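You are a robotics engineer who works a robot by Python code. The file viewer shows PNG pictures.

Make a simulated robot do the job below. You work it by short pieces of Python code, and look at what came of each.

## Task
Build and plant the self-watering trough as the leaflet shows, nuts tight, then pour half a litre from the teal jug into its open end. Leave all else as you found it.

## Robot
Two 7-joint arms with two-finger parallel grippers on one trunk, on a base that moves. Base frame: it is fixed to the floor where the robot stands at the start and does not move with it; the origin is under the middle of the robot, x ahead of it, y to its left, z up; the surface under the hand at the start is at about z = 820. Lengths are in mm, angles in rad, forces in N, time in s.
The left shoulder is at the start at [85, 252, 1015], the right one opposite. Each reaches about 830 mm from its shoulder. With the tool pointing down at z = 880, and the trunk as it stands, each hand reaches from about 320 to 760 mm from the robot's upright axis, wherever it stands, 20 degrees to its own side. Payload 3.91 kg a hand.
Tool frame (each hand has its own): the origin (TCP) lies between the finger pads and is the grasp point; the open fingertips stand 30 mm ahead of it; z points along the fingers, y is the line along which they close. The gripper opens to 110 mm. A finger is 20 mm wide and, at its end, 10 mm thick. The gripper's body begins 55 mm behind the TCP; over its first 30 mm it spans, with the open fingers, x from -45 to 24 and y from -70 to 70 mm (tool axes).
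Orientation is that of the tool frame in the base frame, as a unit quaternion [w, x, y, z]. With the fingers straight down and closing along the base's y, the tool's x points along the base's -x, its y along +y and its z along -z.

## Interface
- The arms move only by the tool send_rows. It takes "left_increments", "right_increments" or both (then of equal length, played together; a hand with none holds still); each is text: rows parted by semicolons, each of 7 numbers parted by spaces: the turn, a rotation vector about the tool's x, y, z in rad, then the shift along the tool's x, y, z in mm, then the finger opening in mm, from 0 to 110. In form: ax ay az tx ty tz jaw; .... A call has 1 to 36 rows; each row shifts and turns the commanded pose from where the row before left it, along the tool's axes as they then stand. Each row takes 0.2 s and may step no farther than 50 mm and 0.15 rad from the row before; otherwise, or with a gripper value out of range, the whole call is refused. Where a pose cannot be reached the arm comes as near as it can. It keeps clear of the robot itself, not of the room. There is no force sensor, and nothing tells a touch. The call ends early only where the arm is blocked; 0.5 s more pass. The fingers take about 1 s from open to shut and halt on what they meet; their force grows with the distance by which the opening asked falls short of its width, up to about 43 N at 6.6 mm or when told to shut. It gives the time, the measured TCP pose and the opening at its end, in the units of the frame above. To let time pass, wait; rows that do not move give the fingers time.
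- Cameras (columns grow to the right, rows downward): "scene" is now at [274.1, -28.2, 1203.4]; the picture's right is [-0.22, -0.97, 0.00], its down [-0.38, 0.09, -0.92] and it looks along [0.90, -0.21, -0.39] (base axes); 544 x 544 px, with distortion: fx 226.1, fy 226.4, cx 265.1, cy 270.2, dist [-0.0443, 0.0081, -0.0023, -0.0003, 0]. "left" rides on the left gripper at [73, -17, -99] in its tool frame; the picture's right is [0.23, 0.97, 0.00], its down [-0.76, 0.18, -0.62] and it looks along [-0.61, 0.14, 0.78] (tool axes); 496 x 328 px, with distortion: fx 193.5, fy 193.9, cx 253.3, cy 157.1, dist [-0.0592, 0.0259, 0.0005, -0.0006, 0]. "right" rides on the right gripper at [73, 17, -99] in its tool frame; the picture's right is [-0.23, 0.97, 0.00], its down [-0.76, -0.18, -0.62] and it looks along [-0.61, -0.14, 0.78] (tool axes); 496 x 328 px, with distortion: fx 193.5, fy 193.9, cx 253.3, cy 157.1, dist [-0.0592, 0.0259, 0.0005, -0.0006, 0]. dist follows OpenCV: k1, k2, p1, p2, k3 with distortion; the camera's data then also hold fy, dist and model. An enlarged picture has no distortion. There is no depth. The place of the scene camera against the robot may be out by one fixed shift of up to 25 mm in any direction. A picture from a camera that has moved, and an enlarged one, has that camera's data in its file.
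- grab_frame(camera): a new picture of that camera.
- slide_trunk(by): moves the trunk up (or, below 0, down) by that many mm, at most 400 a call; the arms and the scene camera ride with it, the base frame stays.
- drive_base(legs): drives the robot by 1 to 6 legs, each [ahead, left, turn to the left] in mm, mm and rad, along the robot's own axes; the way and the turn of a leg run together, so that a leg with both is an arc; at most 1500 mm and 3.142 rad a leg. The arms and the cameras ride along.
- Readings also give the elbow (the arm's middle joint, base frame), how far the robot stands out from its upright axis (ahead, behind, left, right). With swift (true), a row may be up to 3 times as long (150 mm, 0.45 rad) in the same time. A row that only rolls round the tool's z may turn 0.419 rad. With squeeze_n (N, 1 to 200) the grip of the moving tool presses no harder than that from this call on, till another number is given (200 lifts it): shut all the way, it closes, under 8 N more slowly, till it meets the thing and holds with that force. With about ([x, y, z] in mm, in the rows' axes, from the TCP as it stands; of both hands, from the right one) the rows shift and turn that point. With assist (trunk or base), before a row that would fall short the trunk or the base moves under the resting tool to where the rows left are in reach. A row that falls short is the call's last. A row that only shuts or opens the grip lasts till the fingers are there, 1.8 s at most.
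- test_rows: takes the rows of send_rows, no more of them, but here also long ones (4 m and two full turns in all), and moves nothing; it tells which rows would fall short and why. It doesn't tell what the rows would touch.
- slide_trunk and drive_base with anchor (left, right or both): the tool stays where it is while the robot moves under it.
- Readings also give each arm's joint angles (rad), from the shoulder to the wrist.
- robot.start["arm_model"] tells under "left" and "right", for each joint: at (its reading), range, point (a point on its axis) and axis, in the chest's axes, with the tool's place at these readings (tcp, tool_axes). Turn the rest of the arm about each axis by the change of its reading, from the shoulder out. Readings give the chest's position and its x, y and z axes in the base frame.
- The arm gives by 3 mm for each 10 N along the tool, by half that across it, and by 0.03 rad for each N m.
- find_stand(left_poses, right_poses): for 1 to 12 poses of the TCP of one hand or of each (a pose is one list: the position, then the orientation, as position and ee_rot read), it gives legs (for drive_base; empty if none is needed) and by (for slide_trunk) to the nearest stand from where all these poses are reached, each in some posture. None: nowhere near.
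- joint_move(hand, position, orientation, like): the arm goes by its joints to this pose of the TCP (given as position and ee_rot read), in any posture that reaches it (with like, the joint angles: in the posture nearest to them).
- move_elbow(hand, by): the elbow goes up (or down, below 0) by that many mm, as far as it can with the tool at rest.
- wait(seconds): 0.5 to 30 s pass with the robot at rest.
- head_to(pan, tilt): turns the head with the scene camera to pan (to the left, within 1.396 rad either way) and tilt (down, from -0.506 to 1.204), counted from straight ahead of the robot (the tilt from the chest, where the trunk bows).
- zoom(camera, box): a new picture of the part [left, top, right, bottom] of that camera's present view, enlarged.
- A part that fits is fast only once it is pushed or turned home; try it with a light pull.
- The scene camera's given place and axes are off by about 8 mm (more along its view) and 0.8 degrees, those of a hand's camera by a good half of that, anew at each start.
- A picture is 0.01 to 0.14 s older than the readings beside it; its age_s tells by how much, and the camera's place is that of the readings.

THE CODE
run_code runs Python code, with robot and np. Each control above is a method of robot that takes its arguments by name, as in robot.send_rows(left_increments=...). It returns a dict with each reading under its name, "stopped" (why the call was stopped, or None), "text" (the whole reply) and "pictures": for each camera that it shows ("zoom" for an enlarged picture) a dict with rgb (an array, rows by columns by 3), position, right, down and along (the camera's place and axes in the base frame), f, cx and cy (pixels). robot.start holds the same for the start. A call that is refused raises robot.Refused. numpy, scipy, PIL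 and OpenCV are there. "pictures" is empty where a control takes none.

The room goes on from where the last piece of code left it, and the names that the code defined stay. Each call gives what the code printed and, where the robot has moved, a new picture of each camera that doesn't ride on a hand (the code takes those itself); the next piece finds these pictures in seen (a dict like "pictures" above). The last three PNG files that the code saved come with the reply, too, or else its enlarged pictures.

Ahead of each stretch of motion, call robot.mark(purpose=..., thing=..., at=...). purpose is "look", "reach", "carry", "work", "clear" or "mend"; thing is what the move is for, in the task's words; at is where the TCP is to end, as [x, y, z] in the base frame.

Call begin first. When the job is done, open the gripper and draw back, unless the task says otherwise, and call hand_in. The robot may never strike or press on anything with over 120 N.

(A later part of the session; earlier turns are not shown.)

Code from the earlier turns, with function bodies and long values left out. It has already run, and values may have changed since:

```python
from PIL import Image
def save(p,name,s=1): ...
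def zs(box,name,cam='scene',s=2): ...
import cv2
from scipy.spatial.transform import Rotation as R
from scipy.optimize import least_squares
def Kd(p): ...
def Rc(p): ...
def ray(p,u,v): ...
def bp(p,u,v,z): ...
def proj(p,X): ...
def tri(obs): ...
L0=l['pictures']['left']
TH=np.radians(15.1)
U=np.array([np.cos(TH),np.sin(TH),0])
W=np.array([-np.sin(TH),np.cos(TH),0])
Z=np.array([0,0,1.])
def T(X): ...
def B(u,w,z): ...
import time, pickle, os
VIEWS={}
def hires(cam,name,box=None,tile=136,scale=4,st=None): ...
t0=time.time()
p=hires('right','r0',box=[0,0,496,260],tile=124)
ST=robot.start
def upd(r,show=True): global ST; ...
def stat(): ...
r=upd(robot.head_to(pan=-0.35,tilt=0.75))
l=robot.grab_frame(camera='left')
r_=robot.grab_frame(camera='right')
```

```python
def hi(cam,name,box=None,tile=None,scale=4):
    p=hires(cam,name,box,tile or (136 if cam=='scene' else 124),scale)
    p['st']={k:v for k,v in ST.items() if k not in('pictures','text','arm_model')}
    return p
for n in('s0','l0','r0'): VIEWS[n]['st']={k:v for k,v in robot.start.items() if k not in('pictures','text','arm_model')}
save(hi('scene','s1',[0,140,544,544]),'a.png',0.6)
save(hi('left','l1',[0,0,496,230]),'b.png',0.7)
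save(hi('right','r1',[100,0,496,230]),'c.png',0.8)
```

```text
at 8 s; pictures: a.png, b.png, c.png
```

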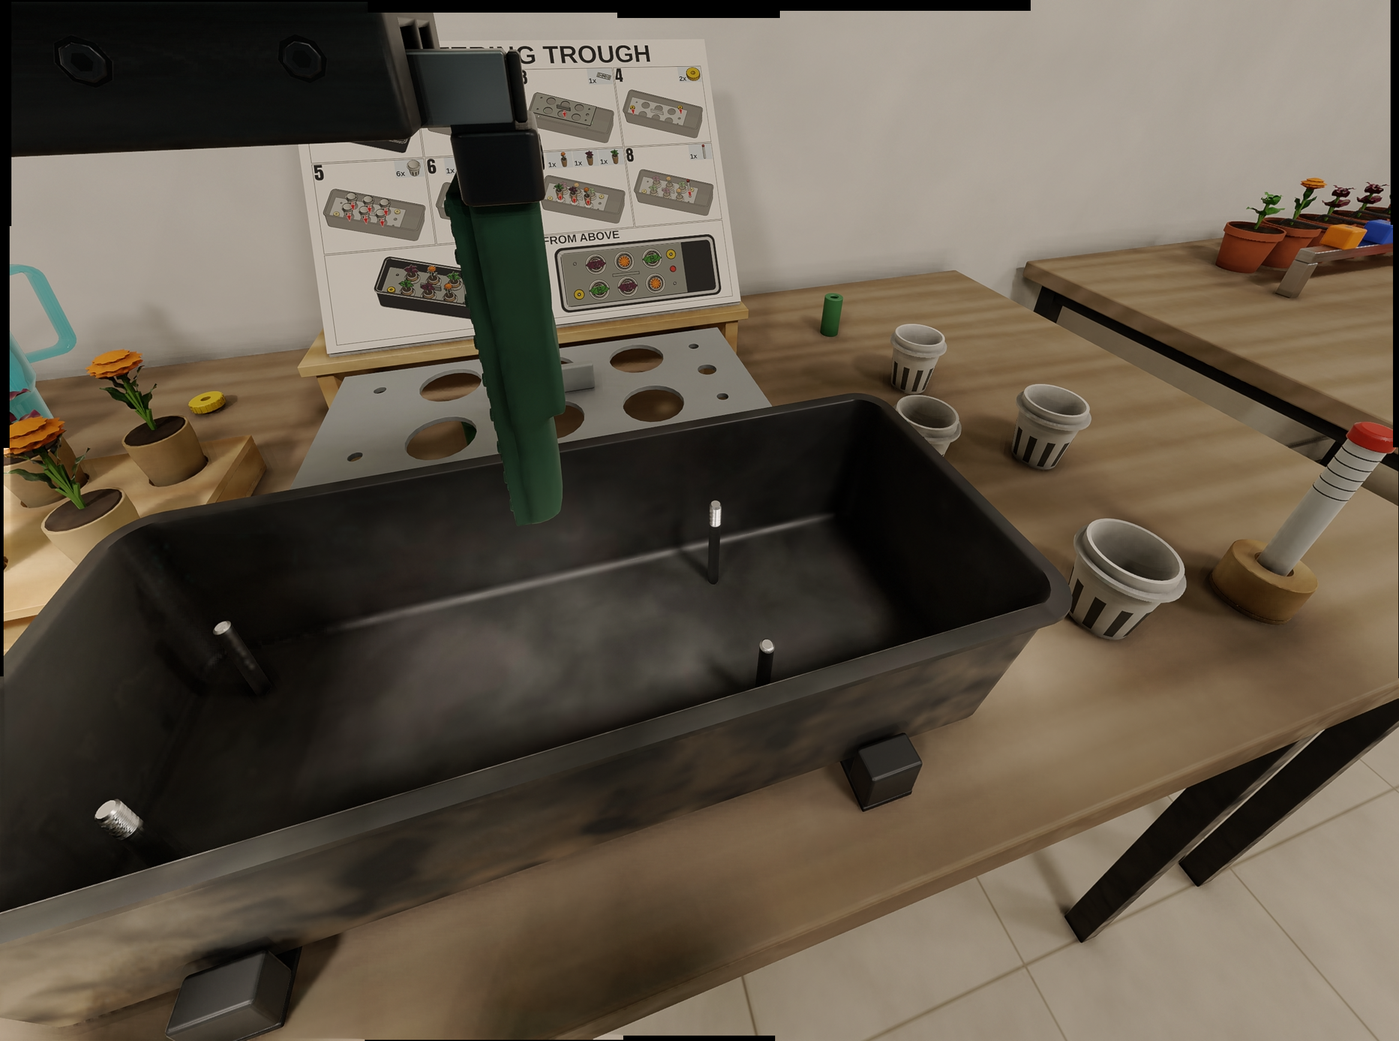

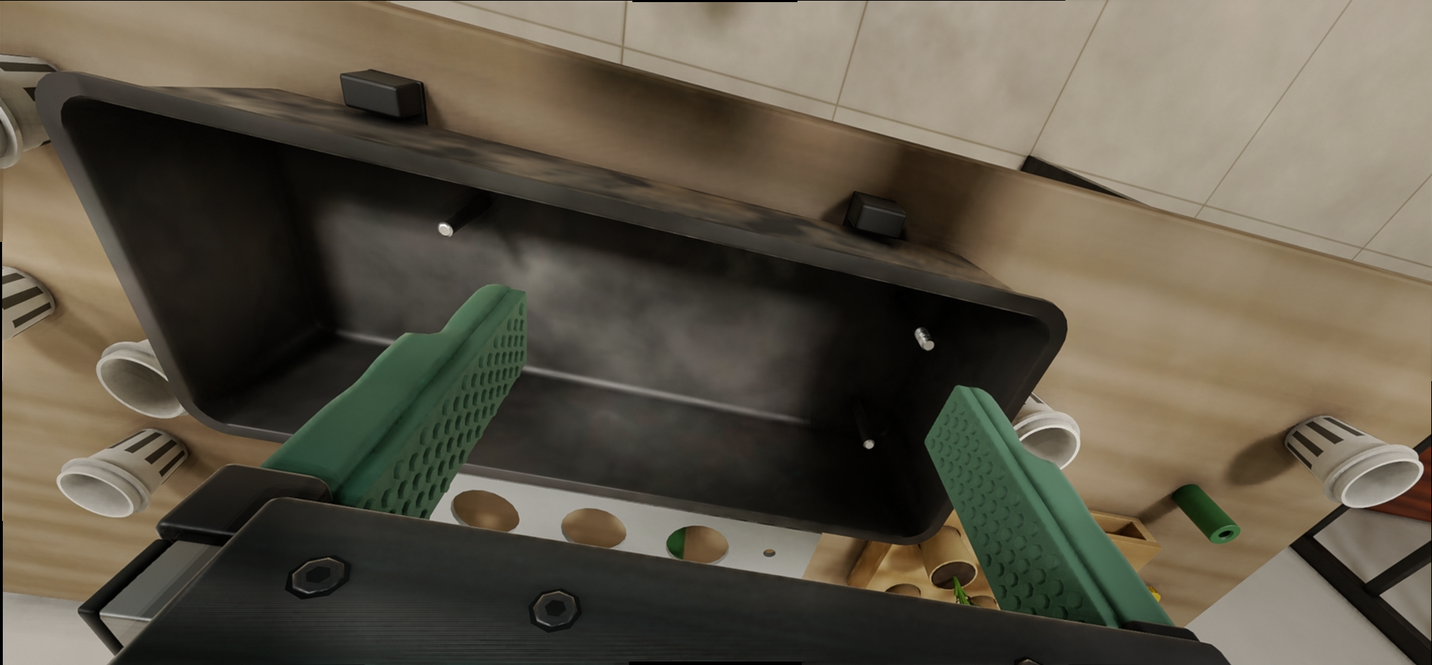

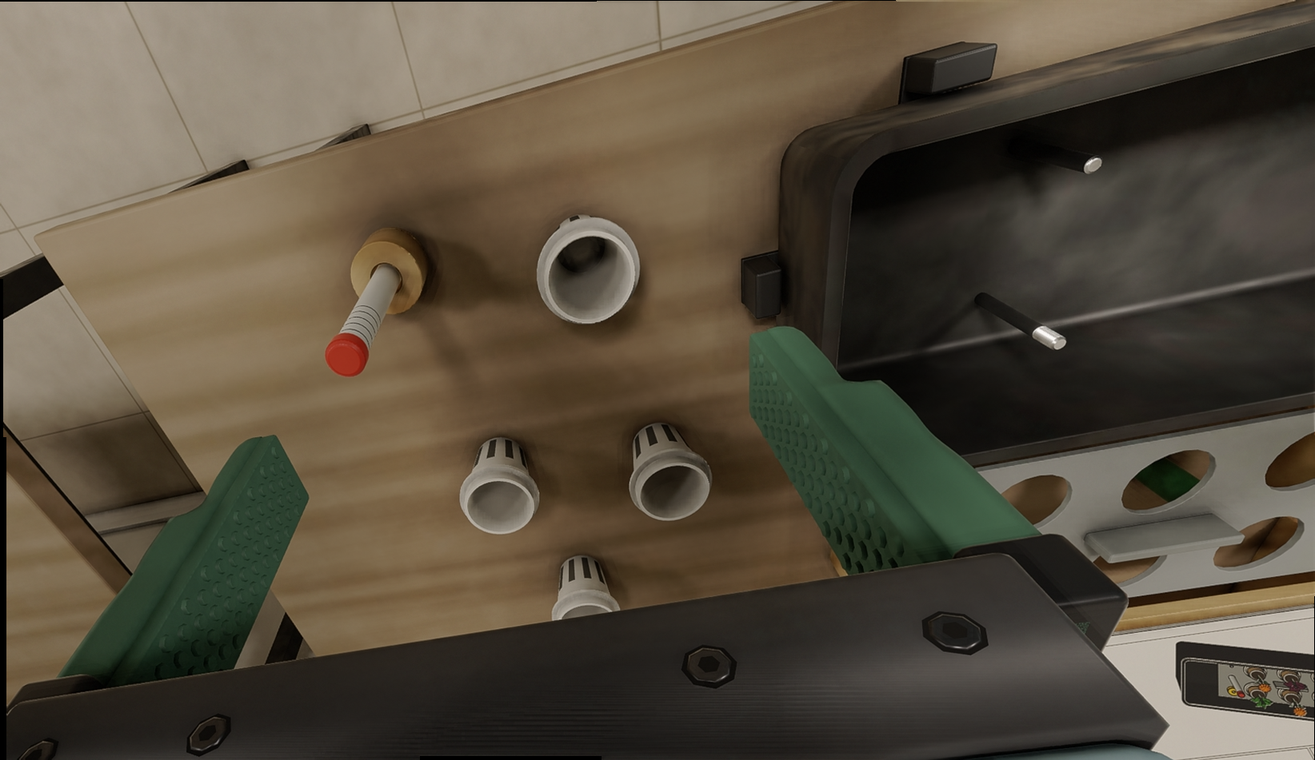

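```python
SC=dict(s0=.7,r0=.6,s1=.6,l1=.7,r1=.8,l0=1)
pk=dict(
FL=dict(s1=(110,811),l1=(927,345),r0=(629,324)),
BL=dict(s1=(222,627),l1=(868,443),r0=(673,388)),
BR=dict(s0=(1008,372),s1=(715,504),r0=(446,490),r1=(1058,342)),
FR=dict(s0=(1137,432),s1=(767,645),l1=(445,229),r1=(1093,164)),
sp1=dict(s0=(380,654),r0=(1081,242),l1=(1226,534)),
sp3=dict(s0=(823,259),s1=(833,297)),
nut1=dict(s0=(228,574),r0=(1109,319)),
nut2=dict(s0=(399,386),s1=(205,398)),
cup1=dict(s0=(352,858),r0=(1205,95),l1=(1378,480)),
cup2=dict(s0=(727,560),r0=(797,313),l1=(1045,438)),
cup3=dict(s1=(1132,550),r1=(588,277)),
cup4=dict(s1=(927,414),r1=(674,491),l1=(143,385)),
cup5=dict(s1=(1054,402),r1=(499,506),l1=(97,490),s0=(1080,303)),
cup6=dict(s1=(918,335),s0=(934,276)),
gauge=dict(s1=(1371,431),r1=(345,357),r0=(112,583)),
dFL=dict(s0=(727,379),s1=(354,457),l1=(769,552)),
dBL=dict(s0=(652,341),s1=(379,390)),
dBR=dict(s0=(819,293),s1=(693,346)),
dG=dict(s0=(857,305),s1=(707,369)),
dFR=dict(s0=(899,318),s1=(722,396)),
hFL=dict(s0=(763,363),s1=(441,438),l1=(697,544)),
hFR=dict(s0=(863,327),s1=(653,403),l1=(485,511)),
hBL=dict(s0=(697,333),s1=(451,386)),
tBR=dict(s0=(843,242),s1=(957,271)),
)
P={}
for k,d in pk.items():
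    X,e=tri([(VIEWS[n],u/SC[n],v/SC[n]) for n,(u,v) in d.items()]);P[k]=X
    print(k,T(X),np.array(e))
print(T(bp(VIEWS['s0'],689/.7,444/.7,872)))
```

```text
FL [ 364.8 -553.1  912.9] [6.3 2.2 4.2]
BL [ 452.6 -552.8  900.1] [6.5 2.7 3.9]
BR [ 459.5 -841.4  907.7] [3.7 6.9 5.2 3.9]
FR [ 369.2 -842.7  895.3] [3.7 6.2 3.7 4.4]
sp1 [ 484.5 -201.8  881.6] [4.5 5.3 3.6]
sp3 [  786.3 -1106.9   883.1] [1.2 1.2]
nut1 [ 629.7 -143.6  835.4] [4.3 4.3]
nut2 [ 813.3 -376.1  840.7] [0.3 0.3]
cup1 [ 398.8 -148.   892.1] [3.9 2.7 3. ]
cup2 [ 429.4 -422.7  891.7] [7.7 3.2 8.1]
cup3 [  371.7 -1099.    890.2] [3.5 3.5]
cup4 [  532.  -1060.7   887.2] [4.6 1.8 3. ]
cup5 [  529.7 -1146.7   907.7] [29.8 44.5 95.6 27.4]
cup6 [  649.7 -1133.5   895.8] [2.1 2.1]
gauge [  355.1 -1219.6   971.4] [7.3 2.2 5.5]
dFL [ 572.5 -594.6  911.7] [0.2 3.7 3.9]
dBL [ 663.4 -595.6  912.4] [1.2 1.2]
dBR [ 662.8 -881.4  913. ] [1.9 1.9]
dG [ 618.3 -882.2  913.5] [2. 2.]
dFR [ 573.2 -881.5  914.7] [2. 2.]
hFL [ 578.1 -654.4  911.1] [0.3 4.3 4.1]
hFR [ 577.4 -822.   913. ] [0.4 4.1 4. ]
hBL [ 656.2 -655.4  911. ] [1. 1.]
tBR [  923.6 -1423.    828.2] [2.8 2.8]
[ 554.8 -532.2  872. ]
at 8 s; pictures: none, as the robot has not moved
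```

```python
from PIL import ImageDraw
def crop(p,c,half,size=360,label='',pts=None,lines=None,gain=1.0,grid=True):
    s=size/(2*half)
    M=np.array([[s,0,size/2-s*c[0]],[0,s,size/2-s*c[1]]])
    im=cv2.warpAffine(p['rgb'],M,(size,size),flags=cv2.INTER_CUBIC)
    if gain!=1: im=(255*(im/255.)**(1/gain)).astype(np.uint8)
    im=np.ascontiguousarray(im)
    if grid:
        step=[k for k in(5,10,20,50,100,200,500) if 2*half/k<=9][0]
        for ax in(0,1):
            for g in np.arange(np.ceil((c[ax]-half)/step)*step,c[ax]+half,step):
                q=int(round(size/2+s*(g-c[ax])))
                if ax==0: cv2.line(im,(q,0),(q,6),(0,255,255),1);cv2.line(im,(q,size-6),(q,size),(0,255,255),1);cv2.putText(im,str(int(g)),(q-12,17),0,0.33,(0,255,255),1)
                else: cv2.line(im,(0,q),(6,q),(0,255,255),1);cv2.line(im,(size-6,q),(size,q),(0,255,255),1);cv2.putText(im,str(int(g)),(8,q+4),0,0.33,(0,255,255),1)
    for L,col in (lines or []):
        Q=(np.array(L)-c)*s+size/2
        cv2.polylines(im,[np.round(Q*16).astype(np.int32)],False,col,1,cv2.LINE_AA,4)
    for L,col in (pts or []):
        for q in (np.atleast_2d(L)-c)*s+size/2: cv2.circle(im,(int(round(q[0]*16)),int(round(q[1]*16))),20,col,-1,cv2.LINE_AA,4)
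    cv2.putText(im,label,(30,size-10),0,0.5,(255,255,0),1,cv2.LINE_AA)
    return im
def sheet(ims,name,cols=4):
    h,w=ims[0].shape[:2];rows=-(-len(ims)//cols)
    S=np.zeros((rows*h,min(cols,len(ims))*w,3),np.uint8)
    for i,im in enumerate(ims): S[i//cols*h:i//cols*h+h,i%cols*w:i%cols*w+w]=im
    Image.fromarray(S).save(name)
def pc(k,n): return np.array(pk[k][n])/SC[n]
sheet([crop(VIEWS[n],pc(k,n),h,label=k+' '+n,gain=1.3) for k,n,h in [('FL','s1',60),('BL','s1',50),('BR','s1',50),('FR','s1',40),('FL','l1',35),('BR','r1',45),('sp1','s0',100),('nut1','s0',50),('cup2','s0',150),('cup3','s1',160),('gauge','s1',120),('dFL','s1',40)]],'a.png')
zs([470,295,544,390],'b.png')
zs([0,230,110,370],'c.png')
```

```text
at 8 s; pictures: a.png, b.png, c.png
```

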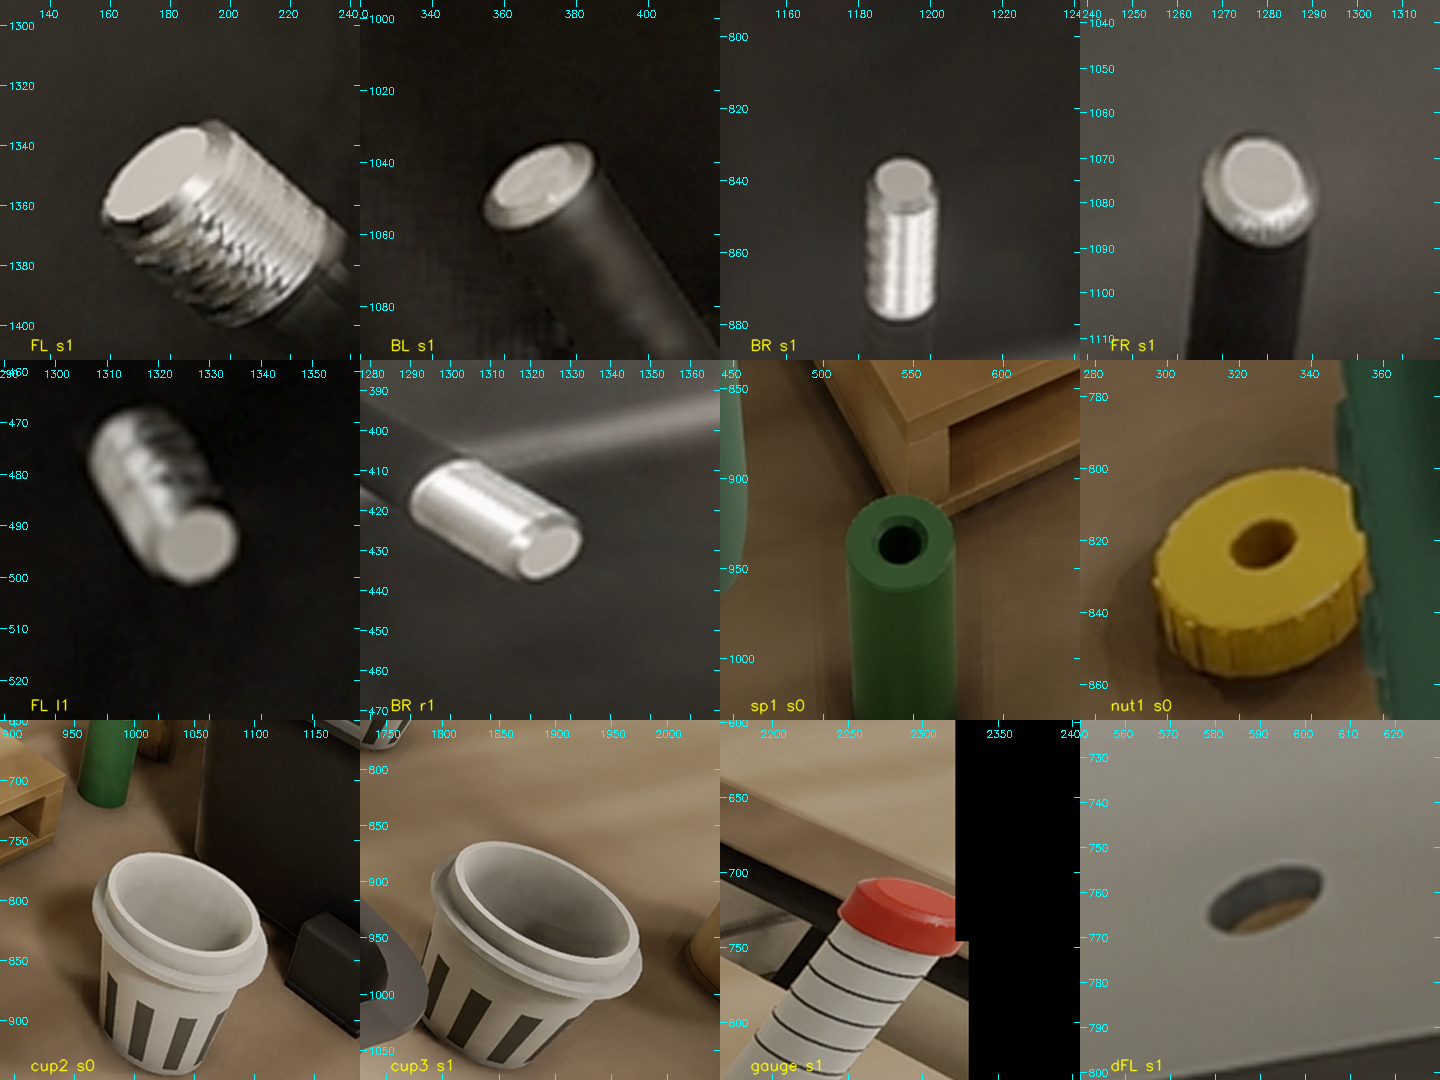

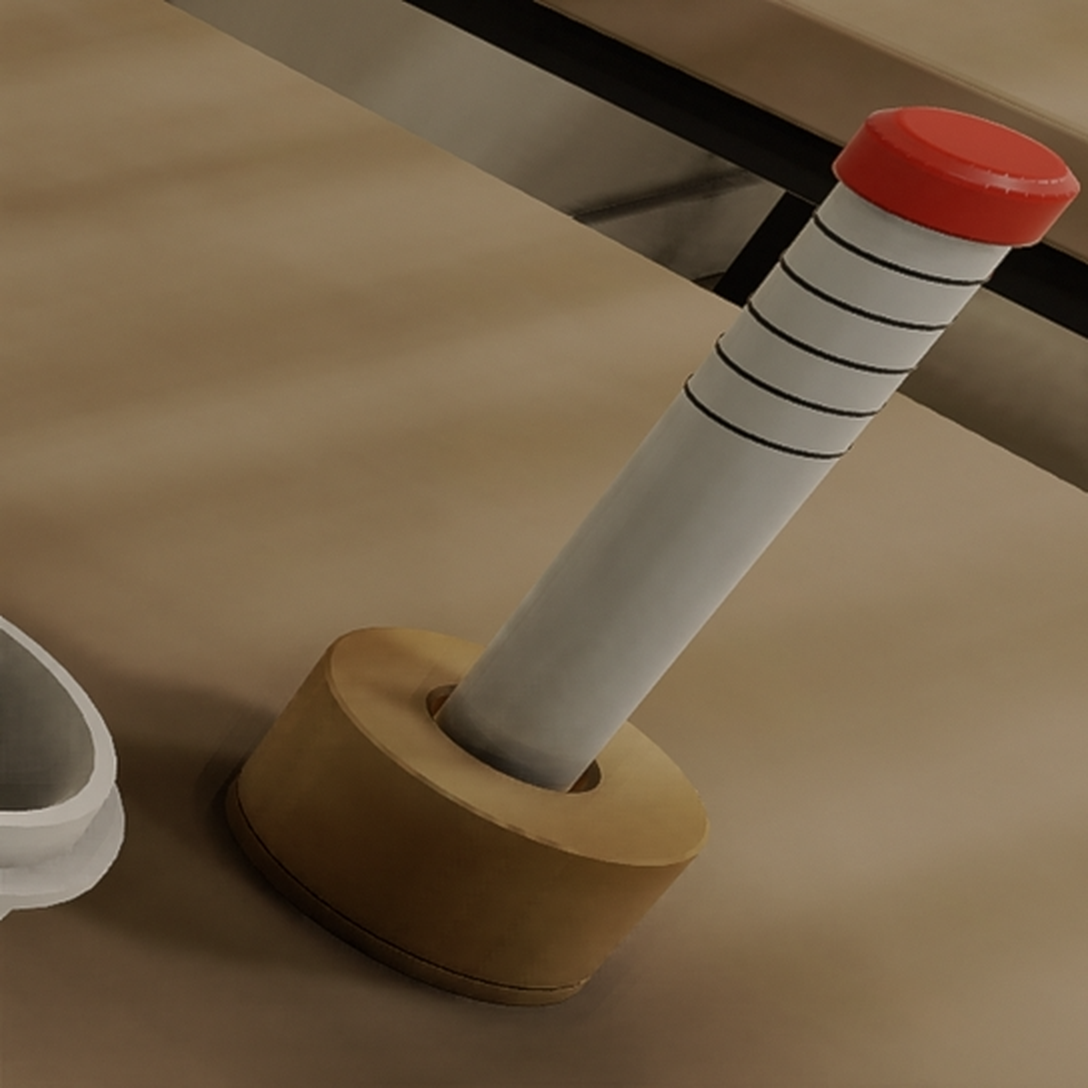

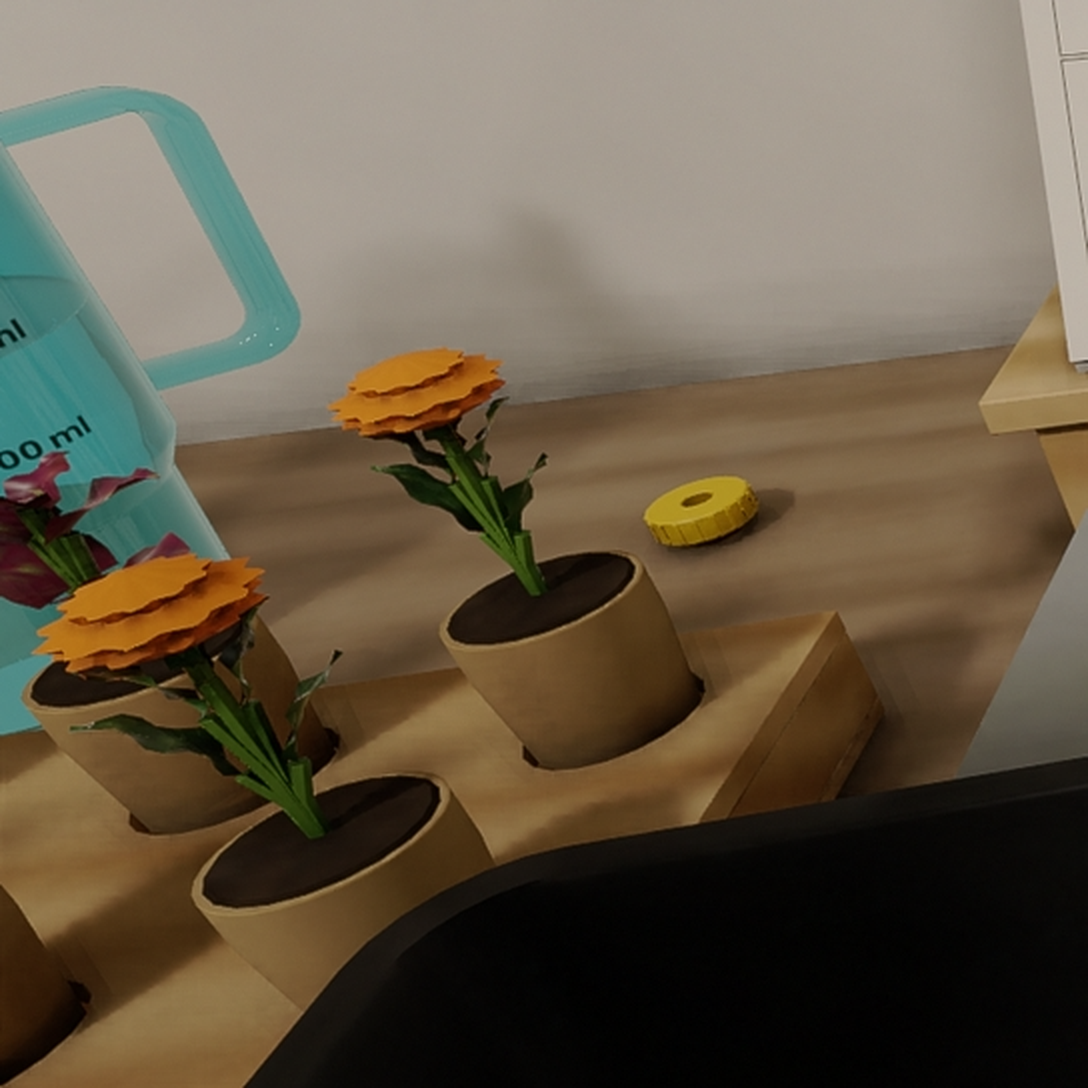

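```python
from scipy.ndimage import map_coordinates,gaussian_filter
def projf(p,X):
    X=np.asarray(X,float)
    if 'dist' in p: return proj(p,X.reshape(-1,3)).reshape(X.shape[:-1]+(2,))
    Y=(X-np.array(p['position']))@Rc(p)
    return np.stack([p['cx']+p['f']*Y[...,0]/Y[...,2],p['cy']+p.get('fy',p['f'])*Y[...,1]/Y[...,2]],-1)
def circ(C,r,n=73,a0=0,a1=2*np.pi,ex=None,ey=None):
    a=np.linspace(a0,a1,n);ex=U if ex is None else ex;ey=W if ey is None else ey
    return np.array(C)+r*(np.outer(np.cos(a),ex)+np.outer(np.sin(a),ey))
def samp(p,q):
    if '_g' not in p: p['_g']=np.sqrt(cv2.GaussianBlur(p['rgb'],(0,0),0.8).astype(np.float32)+4)
    sh=q.shape[:-1];qq=q.reshape(-1,2).astype(np.float32);n=len(qq);m=-(-n//2000)*2000
    qq=np.vstack([qq,np.zeros((m-n,2),np.float32)]).reshape(-1,2000,2)
    return cv2.remap(p['_g'],qq[...,0],qq[...,1],cv2.INTER_LINEAR,borderMode=cv2.BORDER_REPLICATE).reshape(-1,3)[:n].reshape(sh+(3,))
def fitc(p,C,r,srch=3.,dr=0.12,pol=0,arc=None,ex=None,ey=None,fixr=False):
    """fit a circle (plane through C) ; pol=+1 bright inside, -1 dark inside, 0 any"""
    ex=U if ex is None else ex;ey=W if ey is None else ey
    C=np.array(C,float);a=np.linspace(0,2*np.pi,72,endpoint=False) if arc is None else np.linspace(arc[0],arc[1],60)
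    D=np.outer(np.cos(a),ex)+np.outer(np.sin(a),ey)
    q0=projf(p,C+r*D);tg=projf(p,C+r*(D+0.01*(np.outer(-np.sin(a),ex)+np.outer(np.cos(a),ey))))-q0
    nr=np.stack([tg[:,1],-tg[:,0]],1);nr/=np.linalg.norm(nr,axis=1)[:,None]
    nr*=np.sign(np.sum(nr*(q0-projf(p,C)),1))[:,None]
    def g(q):
        d=samp(p,q-nr*1.0)-samp(p,q+nr*1.0)
        return np.linalg.norm(d,axis=-1) if pol==0 else np.maximum(pol*d.mean(-1)*1.7,0)
    pxmm=np.linalg.norm(tg,axis=1).max()/(0.01*r);st=max(0.9/pxmm,srch/14)
    gs=np.arange(-srch,srch+1e-6,st);rs=[r] if fixr else np.arange(r*(1-dr),r*(1+dr)+1e-6,max(st,r*dr/5))
    G=np.array([(x,y,q) for x in gs for y in gs for q in rs])
    X=C+G[:,0,None,None]*ex+G[:,1,None,None]*ey+G[:,2,None,None]*D[None]
    sc=np.sqrt(np.minimum(g(projf(p,X)),2.0)).mean(1);x=G[np.argmax(sc)].copy()
    for wd in(3.,2.,1.5):
        q=projf(p,C+x[0]*ex+x[1]*ey+x[2]*D);ts=np.arange(-wd,wd+.01,.25)
        v=g(q[None]+ts[:,None,None]*nr[None]);k=v.argmax(0);vm=v.max(0);ok=(k>0)&(k<len(ts)-1)&(vm>0.15*np.median(vm)+0.03)
        e=q+ts[k][:,None]*nr
        def res(y): return (np.sum((projf(p,C+y[0]*ex+y[1]*ey+(r if fixr else y[2])*D)-e)*nr,1))[ok]
        if ok.sum()<8: break
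        x=least_squares(res,x,loss='cauchy',f_scale=0.5).x
    if fixr: x[2]=r
    Cn=C+x[0]*ex+x[1]*ey
    return dict(C=Cn,r=x[2],uv=projf(p,Cn),e=e[ok],frac=(np.abs(res(x))<0.8).sum()/len(a) if ok.sum() else 0,ex=ex,ey=ey)
def showfit(p,f,label='',size=240,k=1.5,gain=1.3):
    L=projf(p,circ(f['C'],f['r'],ex=f['ex'],ey=f['ey']));half=max(np.abs(L-f['uv']).max()*k,15)
    return crop(p,f['uv'],half,size,label+' r%.1f %d%%'%(f['r'],100*f['frac']),lines=[(L,(255,0,255))],pts=[(f['uv'],(255,0,0))],gain=gain,grid=False)
del pk['cup5']['s0'];pk['cup3']['s0']=(1080,303)
P['cup5']=tri([(VIEWS[n],*pc('cup5',n)) for n in pk['cup5']])[0]
pk['sp1']['l0']=(381*2+0,267*2); del pk['sp1']['l0']
def kind(k):
    if k in('FL','BL','BR','FR'): return dict(r=3.2,srch=2.5,dr=.15,pol=0)
    if k.startswith('sp'): return dict(r=6.2,srch=3,dr=.15,pol=0)
    if k.startswith('nut'): return dict(r=4.8,srch=3,dr=.15,pol=-1)
    if k.startswith('cup'): return dict(r=25,srch=4,dr=.06,pol=-1)
    if k=='dG': return dict(r=9.5,srch=3,dr=.15,pol=-1)
    if k.startswith('d'): return dict(r=5.5,srch=3,dr=.15,pol=-1)
    if k.startswith('h'): return dict(r=26,srch=3,dr=.08,pol=0)
ims=[];F={}
for k,d in pk.items():
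    if kind(k) is None: continue
    for n in d:
        p=VIEWS[n];f=fitc(p,bp(p,*pc(k,n),P[k][2]),**kind(k));F[k,n]=f;ims.append(showfit(p,f,k+' '+n))
sheet(ims[:30],'a.png',6);sheet(ims[30:],'b.png',6)
```

```text
at 8 s; pictures: a.png, b.png
```

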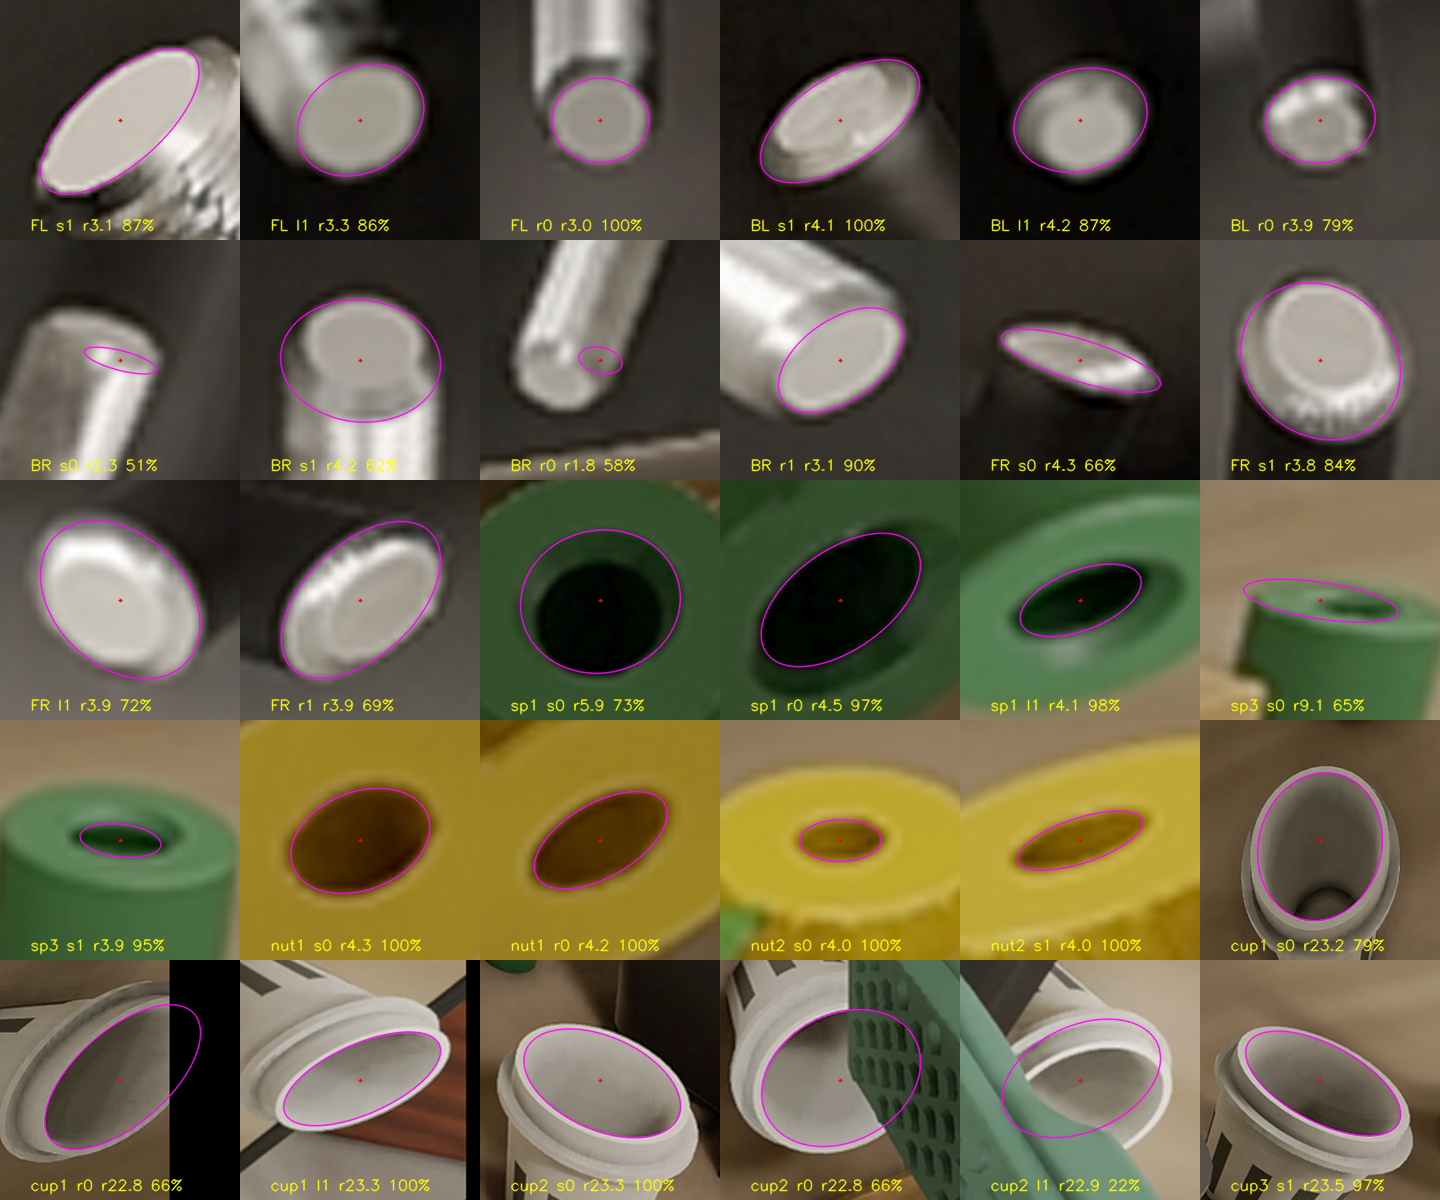

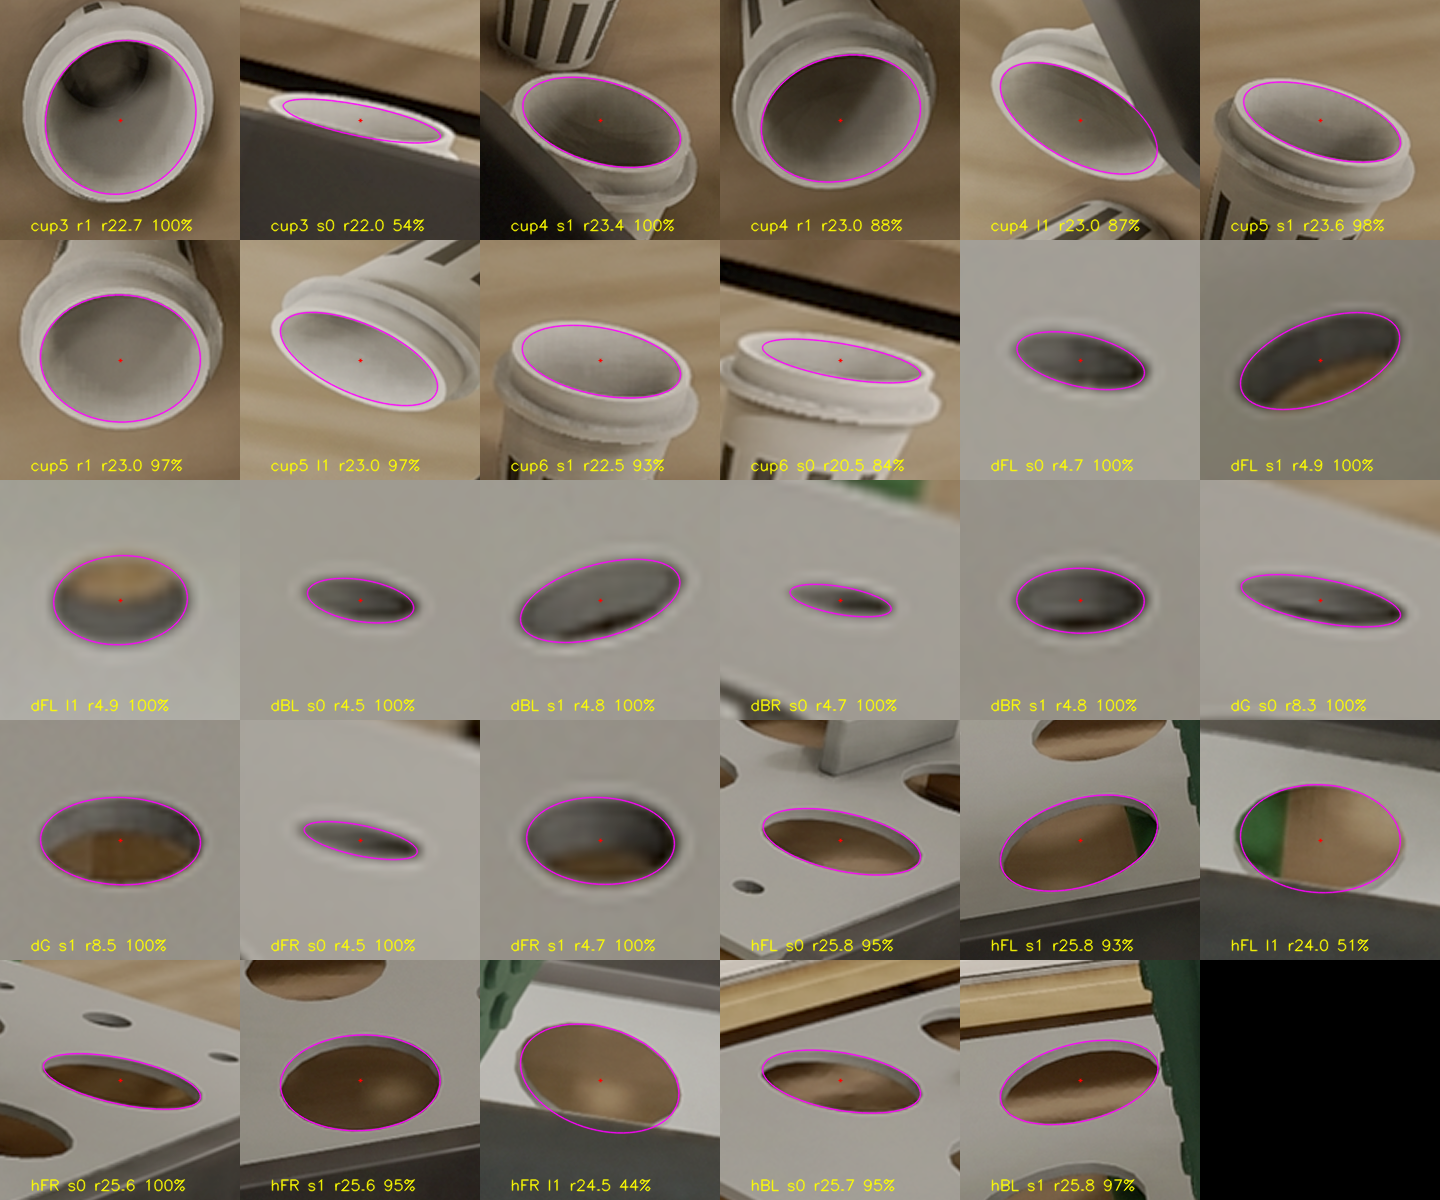

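```python
OBS={}  # (point,view)->(uv,sigma px)
bad=[('BR','s0'),('BR','r0'),('BR','s1'),('sp1','s0'),('sp1','r0'),('sp1','l1'),('sp3','s0'),('sp3','s1'),('cup2','l1'),('hFL','l1'),('hFR','l1')]
for (k,n),f in F.items():
    if (k,n) not in bad: OBS[k,n]=(f['uv'],0.6 if f['frac']>0.8 and k not in('BL','FR') else 1.0)
OBS['BR','s1']=(np.array([1192.5,839.5]),0.8)
ims=[]
p=VIEWS['l0'];sl=p['f']/193.5
for k,(u,v) in dict(cup1=(414,184),cup2=(140,227),nut1=(457,339)).items():
    f=fitc(p,bp(p,*projf(p,bp(L0,u/2,v/2,P[k][2])),P[k][2]),**dict(kind(k),r=23 if 'cup' in k else 4.3));ims.append(showfit(p,f,k));OBS[k,'l0']=(f['uv'],0.6)
sheet(ims,'a.png')
from scipy.sparse import lil_matrix
CAL=dict(scene=np.zeros(9),left=np.zeros(6),right=np.zeros(6));VD={}
FIX={}   # view -> list of (tool point, uv, sigma)
def cpose(p,cal,vd=None):
    Rm=Rc(p);u_,_,vt=np.linalg.svd(Rm);Rm=u_@vt
    o=np.array(p['position'],float)+Rm@cal[3:6]
    if p['cam']=='scene':
        h=p['st']['robot x, y, heading'][2];o=o+R.from_rotvec([0,0,h]).apply(cal[6:9])
    Rm=Rm@R.from_rotvec(cal[:3]*1e-3).as_matrix()
    if vd is not None: Rm=R.from_rotvec(vd[:3]*1e-3).as_matrix()@Rm;o=o+vd[3:]
    return Rm,o
def cv(n,usevd=True):
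    p=VIEWS[n] if isinstance(n,str) else n
    if '_g' not in p: samp(p,np.zeros((1,2)))
    Rm,o=cpose(p,CAL[p['cam']],VD.get(p.get('name')) if usevd else None)
    q=dict(p);q.update(position=o,right=Rm[:,0],down=Rm[:,1],along=Rm[:,2]);return q
EXTRA=[]
def BA(show=True,sv=(1.5,0.5)):
    cnt={}
    for k,n in OBS: cnt[k]=cnt.get(k,0)+1
    ks=[k for k in cnt if cnt[k]>=2];vs=sorted({n for k,n in OBS if k in ks})
    ob={n:[(ks.index(k),*OBS[k,m]) for k,m in OBS if m==n and k in ks] for n in vs}
    for k in ks:
        if k not in P: P[k]=tri([(cv(n),*OBS[kk,n][0]) for kk,n in OBS if kk==k])[0]
    x0=np.concatenate([CAL['scene'],CAL['left'],CAL['right']]+[VD.get(n,np.zeros(6)) for n in vs]+[P[k] for k in ks])
    sl=dict(scene=slice(0,9),left=slice(9,15),right=slice(15,21));o1=21+6*len(vs)
    pri=np.array([10]*3+[5,5,8]+[12]*3+([5]*3+[3]*3)*2+([sv[0]]*3+[sv[1]]*3)*len(vs),float)
    arr={n:(np.array([a[0] for a in ob[n]]),np.array([a[1] for a in ob[n]]),np.array([a[2] for a in ob[n]])) for n in vs}
    def vres(x,i,n):
        p=VIEWS[n];Rm,o=cpose(p,x[sl[p['cam']]],x[21+6*i:27+6*i]);idx,uv,sg=arr[n]
        Y=(x[o1:].reshape(-1,3)[idx]-o)@Rm
        e=(np.array([p['cx'],p['cy']])+p['f']*Y[:,:2]/Y[:,2:]-uv)/sg[:,None]
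        return e
    def rob(e): return (e/(1+(e**2).sum(1,keepdims=True)/6)**0.25).ravel()
    def ex(x):
        PP={k:x[o1+3*i:o1+3*i+3] for i,k in enumerate(ks)};C={c:x[s] for c,s in sl.items()}
        return np.concatenate([np.atleast_1d(f(PP,C)) for f in EXTRA]) if EXTRA else np.zeros(0)
    def res(x): return np.concatenate([rob(vres(x,i,n)) for i,n in enumerate(vs)]+[x[:o1]/pri,ex(x)])
    def jac(x):
        rows=[];
        for i,n in enumerate(vs):
            e0=rob(vres(x,i,n));J=np.zeros((len(e0),len(x)));s=sl[VIEWS[n]['cam']]
            for j in list(range(s.start,s.stop))+list(range(21+6*i,27+6*i)):
                y=x.copy();y[j]+=1e-4;J[:,j]=(rob(vres(y,i,n))-e0)/1e-4
            idx=arr[n][0]
            for a in range(3):
                y=x.copy();y[o1+a::3]+=1e-4;d=(rob(vres(y,i,n))-e0)/1e-4
                J[np.arange(len(e0)),np.repeat(o1+3*idx+a,2)]=d
            rows.append(J)
        J=np.zeros((o1,len(x)));J[np.arange(o1),np.arange(o1)]=1/pri;rows.append(J)
        e0=ex(x)
        if len(e0):
            J=np.zeros((len(e0),len(x)))
            for j in list(range(21))+list(range(o1,len(x))):
                y=x.copy();y[j]+=1e-4;J[:,j]=(ex(y)-e0)/1e-4
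            rows.append(J)
        return np.vstack(rows)
    s=least_squares(res,x0,jac,method='lm',max_nfev=40);x=s.x
    sd=np.sqrt(np.diag(np.linalg.pinv(s.jac.T@s.jac)))
    for c in sl: CAL[c]=x[sl[c]].copy()
    for i,n in enumerate(vs): VD[n]=x[21+6*i:27+6*i].copy()
    global SD;SD={}
    for i,k in enumerate(ks): P[k]=x[o1+3*i:o1+3*i+3].copy();SD[k]=sd[o1+3*i:o1+3*i+3]
    if show:
        print('cost',round(s.cost,1),'n',len(s.fun),len(x))
        for c in sl: print(c,CAL[c],'+-',sd[sl[c]])
        for i,n in enumerate(vs):
            e=np.linalg.norm(vres(x,i,n),axis=1)
            if show==2 or i>=0: print(' ',n,VD[n],'rms %.1f'%np.sqrt((e**2).mean()),[(ks[j],round(v,1)) for j,v in zip(arr[n][0],e) if v>2.5])
def pp(*ks):
    for k in (ks or P): print(k,T(P[k]),SD.get(k,''))
BA();pp()
```

```text
cost 963.6 n 161 117
scene [  8.6 -14.6   1.6   1.9   2.8   0.9  -6.8  -6.1  -5.3] +- [3.7 2.  2.1 4.6 4.3 5.8 5.8 5.1 4.9]
left [  4.8 -10.6  -7.1  -0.1   1.5   0.9] +- [3.8 2.1 1.9 2.3 2.3 2.2]
right [-5.8  2.2 -3.1  0.2 -1.1 -1. ] +- [3.9 3.6 2.  2.3 2.3 2.2]
  l0 [-2.8 -1.3  1.3  0.1 -0.1  0.6] rms 6.1 [('cup2', np.float64(10.5))]
  l1 [ 1.1  1.9 -1.4 -0.1  0.1 -0.6] rms 148.9 [('cup5', np.float64(393.9))]
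  r0 [-0.2  0.9 -0.5 -0.2 -0.  -0.3] rms 0.4 []
  r1 [ 0.4 -1.3  0.8  0.2  0.1  0.3] rms 0.9 []
  s0 [-0.7 -1.1 -1.6  0.2  0.1 -0.1] rms 60.5 [('cup3', np.float64(234.3))]
  s1 [ 0.8  1.   1.8 -0.1 -0.2  0.1] rms 28.3 [('cup4', np.float64(11.8)), ('cup5', np.float64(115.9))]
FL [ 365.2 -553.4  907.2] [2.3 2.3 2.6]
BL [ 454.9 -552.4  892.5] [2.4 2.4 2.7]
BR [ 458.9 -842.2  907.7] [2.3 2.3 2.6]
FR [ 369.  -844.1  891.7] [2.3 2.3 2.5]
sp1 [ 484.5 -201.8  881.6] 
sp3 [  786.3 -1106.9   883.1] 
nut1 [ 623.8 -144.6  838.1] [2.7 2.2 3.1]
nut2 [ 805.6 -372.1  839.4] [2.3 2.1 3.1]
cup1 [ 398.6 -151.   889.4] [2.4 2.4 2.6]
cup2 [ 432.6 -422.   889.8] [2.4 2.2 2.7]
cup3 [  372.2 -1098.2   887. ] [2.4 2.3 2.9]
cup4 [  529.8 -1061.3   892.2] [2.5 2.2 2.9]
cup5 [  557.5 -1195.4   838.5] [3.9 2.5 4.7]
cup6 [  651.  -1135.9   890.8] [2.8 2.5 3.1]
gauge [  355.1 -1219.6   971.4] 
dFL [ 571.6 -596.   907.2] [2.1 2.2 2.5]
dBL [ 661.1 -594.4  907.5] [2.1 2.1 2.7]
dBR [ 664.8 -883.2  907. ] [2.3 2.1 2.8]
dG [ 620.3 -884.   906.8] [2.3 2.2 2.8]
dFR [ 575.3 -884.7  906.8] [2.3 2.2 2.7]
hFL [ 579.2 -655.7  907.1] [2.1 2.2 2.6]
hFR [ 581.7 -825.1  906.8] [2.2 2.2 2.7]
hBL [ 654.8 -654.3  907.5] [2.1 2.1 2.7]
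tBR [  923.6 -1423.    828.2]
at 8 s; pictures: a.png
```

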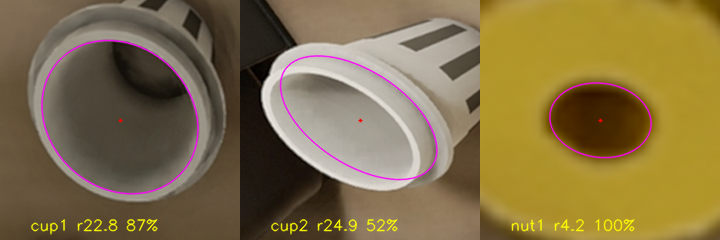

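```python
OBS['cup6','l1']=OBS.pop(('cup5','l1'));OBS['cup5','s0']=OBS.pop(('cup3','s0'));del OBS['cup2','l0']
def same_z(*ks,s=0.15): return lambda PP,C:[(PP[k][2]-PP[ks[0]][2])/s for k in ks[1:] if k in PP and ks[0] in PP]
EXTRA[:]=[same_z('cup1','cup2','cup3','cup4','cup5','cup6'),same_z('FL','BR'),same_z('BL','FR'),same_z('nut1','nut2'),same_z('dFL','dBL','dBR','dG','dFR','hFL','hFR','hBL')]
BA();pp()
for (k,n),f in F.items():
    if (k,n) in OBS and k in('cup1','cup3','hFL','FL','dFL','nut1','dG'):
        q=cv(n);print(k,n,round(f['r']*(q['position'][2]-P[k][2])/(VIEWS[n]['position'][2]-f['C'][2]),2))
```

```text
cost 8.5 n 174 117
scene [  6.7 -11.2  -1.3   1.4   3.1  -0.3  -6.8  -3.3  -5. ] +- [1.8 1.6 1.5 4.6 4.2 5.6 5.7 5.  4.8]
left [ 2.9 -4.7 -3.9 -0.5 -0.7  2.2] +- [2.7 1.5 1.7 2.2 2.2 2.1]
right [ 2.3  0.5 -3.2  1.1  0.8 -2.6] +- [2.9 2.7 1.7 2.2 2.2 2.2]
  l0 [-0.  -0.6  0.5  0.1 -0.   0.1] rms 0.3 []
  l1 [-0.8  0.5 -0.5 -0.1 -0.  -0.2] rms 0.3 []
  r0 [-0.8  0.8  0.9 -0.3 -0.1  0. ] rms 0.4 []
  r1 [ 0.8 -0.4 -0.6  0.2  0.2  0. ] rms 0.3 []
  s0 [ 0.3 -0.1  0.7  0.2  0.2 -0.1] rms 0.5 []
  s1 [-0.3 -0.2 -0.5 -0.2 -0.2  0.1] rms 0.3 []
FL [ 363.8 -552.7  907.6] [2.1 2.  2.3]
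BL [ 453.9 -551.3  891.8] [2.1 2.  2.3]
BR [ 457.6 -841.1  907.6] [2.1 2.  2.3]
FR [ 367.7 -842.3  891.8] [2.2 2.1 2.2]
sp1 [ 484.5 -201.8  881.6] 
sp3 [  786.3 -1106.9   883.1] 
nut1 [ 623.8 -141.3  835.5] [2.1 2.  2.5]
nut2 [ 808.1 -370.7  835.4] [2.  1.9 2.5]
cup1 [ 397.6 -147.7  888.7] [2.2 2.1 2.3]
cup2 [ 432.2 -420.5  888.7] [2.1 2.  2.3]
cup3 [  369.5 -1097.3   888.7] [2.2 2.1 2.3]
cup4 [  530.1 -1060.4   888.7] [2.1 2.1 2.3]
cup5 [  516.1 -1184.8   888.6] [2.2 2.2 2.3]
cup6 [  653.7 -1140.5   888.7] [2.3 2.  2.3]
gauge [  355.1 -1219.6   971.4] 
dFL [ 571.7 -594.7  905.6] [2.  1.9 2.3]
dBL [ 661.8 -593.3  905.6] [2.  1.9 2.3]
dBR [ 665.8 -883.5  905.6] [2.1 1.9 2.3]
dG [ 620.9 -884.1  905.5] [2.1 1.9 2.3]
dFR [ 575.7 -884.7  905.6] [2.1 2.  2.3]
hFL [ 579.4 -654.5  905.6] [2.  1.9 2.3]
hFR [ 581.9 -824.7  905.6] [2.  2.  2.3]
hBL [ 655.5 -653.4  905.6] [2.  1.9 2.3]
tBR [  923.6 -1423.    828.2] 
FL s1 3.04
FL l1 3.31
FL r0 3.07
nut1 s0 4.26
nut1 r0 4.23
cup1 s0 22.92
cup1 r0 23.2
cup1 l1 23.4
cup3 s1 23.01
cup3 r1 22.98
dFL s0 4.66
dFL s1 4.88
dFL l1 4.91
dG s0 8.28
dG s1 8.51
hFL s0 25.64
hFL s1 25.62
at 8 s; pictures: none, as the robot has not moved
```

```python
def trip(d,show=''):
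    X,e=tri([(cv(n),u/SC.get(n,1),v/SC.get(n,1)) for n,(u,v) in d.items()])
    if show: print(show,T(X),np.array(e))
    return X
P['sp1']=trip(pk['sp1'],'sp1');P['sp3']=trip(pk['sp3'],'sp3');P['gauge']=trip(pk['gauge'],'gauge');trip(pk['tBR'],'tBR')
zs_=P['sp1'][2]
P['sp2']=bp(cv('s0'),689/.7,444/.7,zs_);print('sp2',T(P['sp2']))
ims=[]
for k,ns in dict(sp1=['s0','r0','l0','l1'],sp2=['s0','l0'],sp3=['s0','s1']).items():
    for n in ns:
        q=cv(n);c=P[k]
        L=[(projf(q,circ(c,11)),(255,0,255)),(projf(q,circ([c[0],c[1],820],11)),(255,255,0))]
        ims.append(crop(q,projf(q,c-Z*28),60*q['f']/np.linalg.norm(c-q['position']),360,k+' '+n,lines=L,gain=1.4))
sheet(ims,'a.png')
ims=[]
for n in('s0','s1','r1'):
    q=cv(n);c=B(620,-739,915);ims.append(crop(q,projf(q,c),90*q['f']/np.linalg.norm(c-q['position']),500,n,gain=1.3))
sheet(ims,'b.png')
```

```text
sp1 [ 483.9 -200.2  875.1] [0.5 0.3 0.5]
sp3 [  795.6 -1112.2   874.8] [0.6 0.6]
gauge [  354.5 -1219.5   969.5] [2.1 1.1 1.3]
tBR [  940.7 -1434.5   818.9] [0.6 0.6]
sp2 [ 545.2 -519.5  875.1]
at 8 s; pictures: a.png, b.png
```

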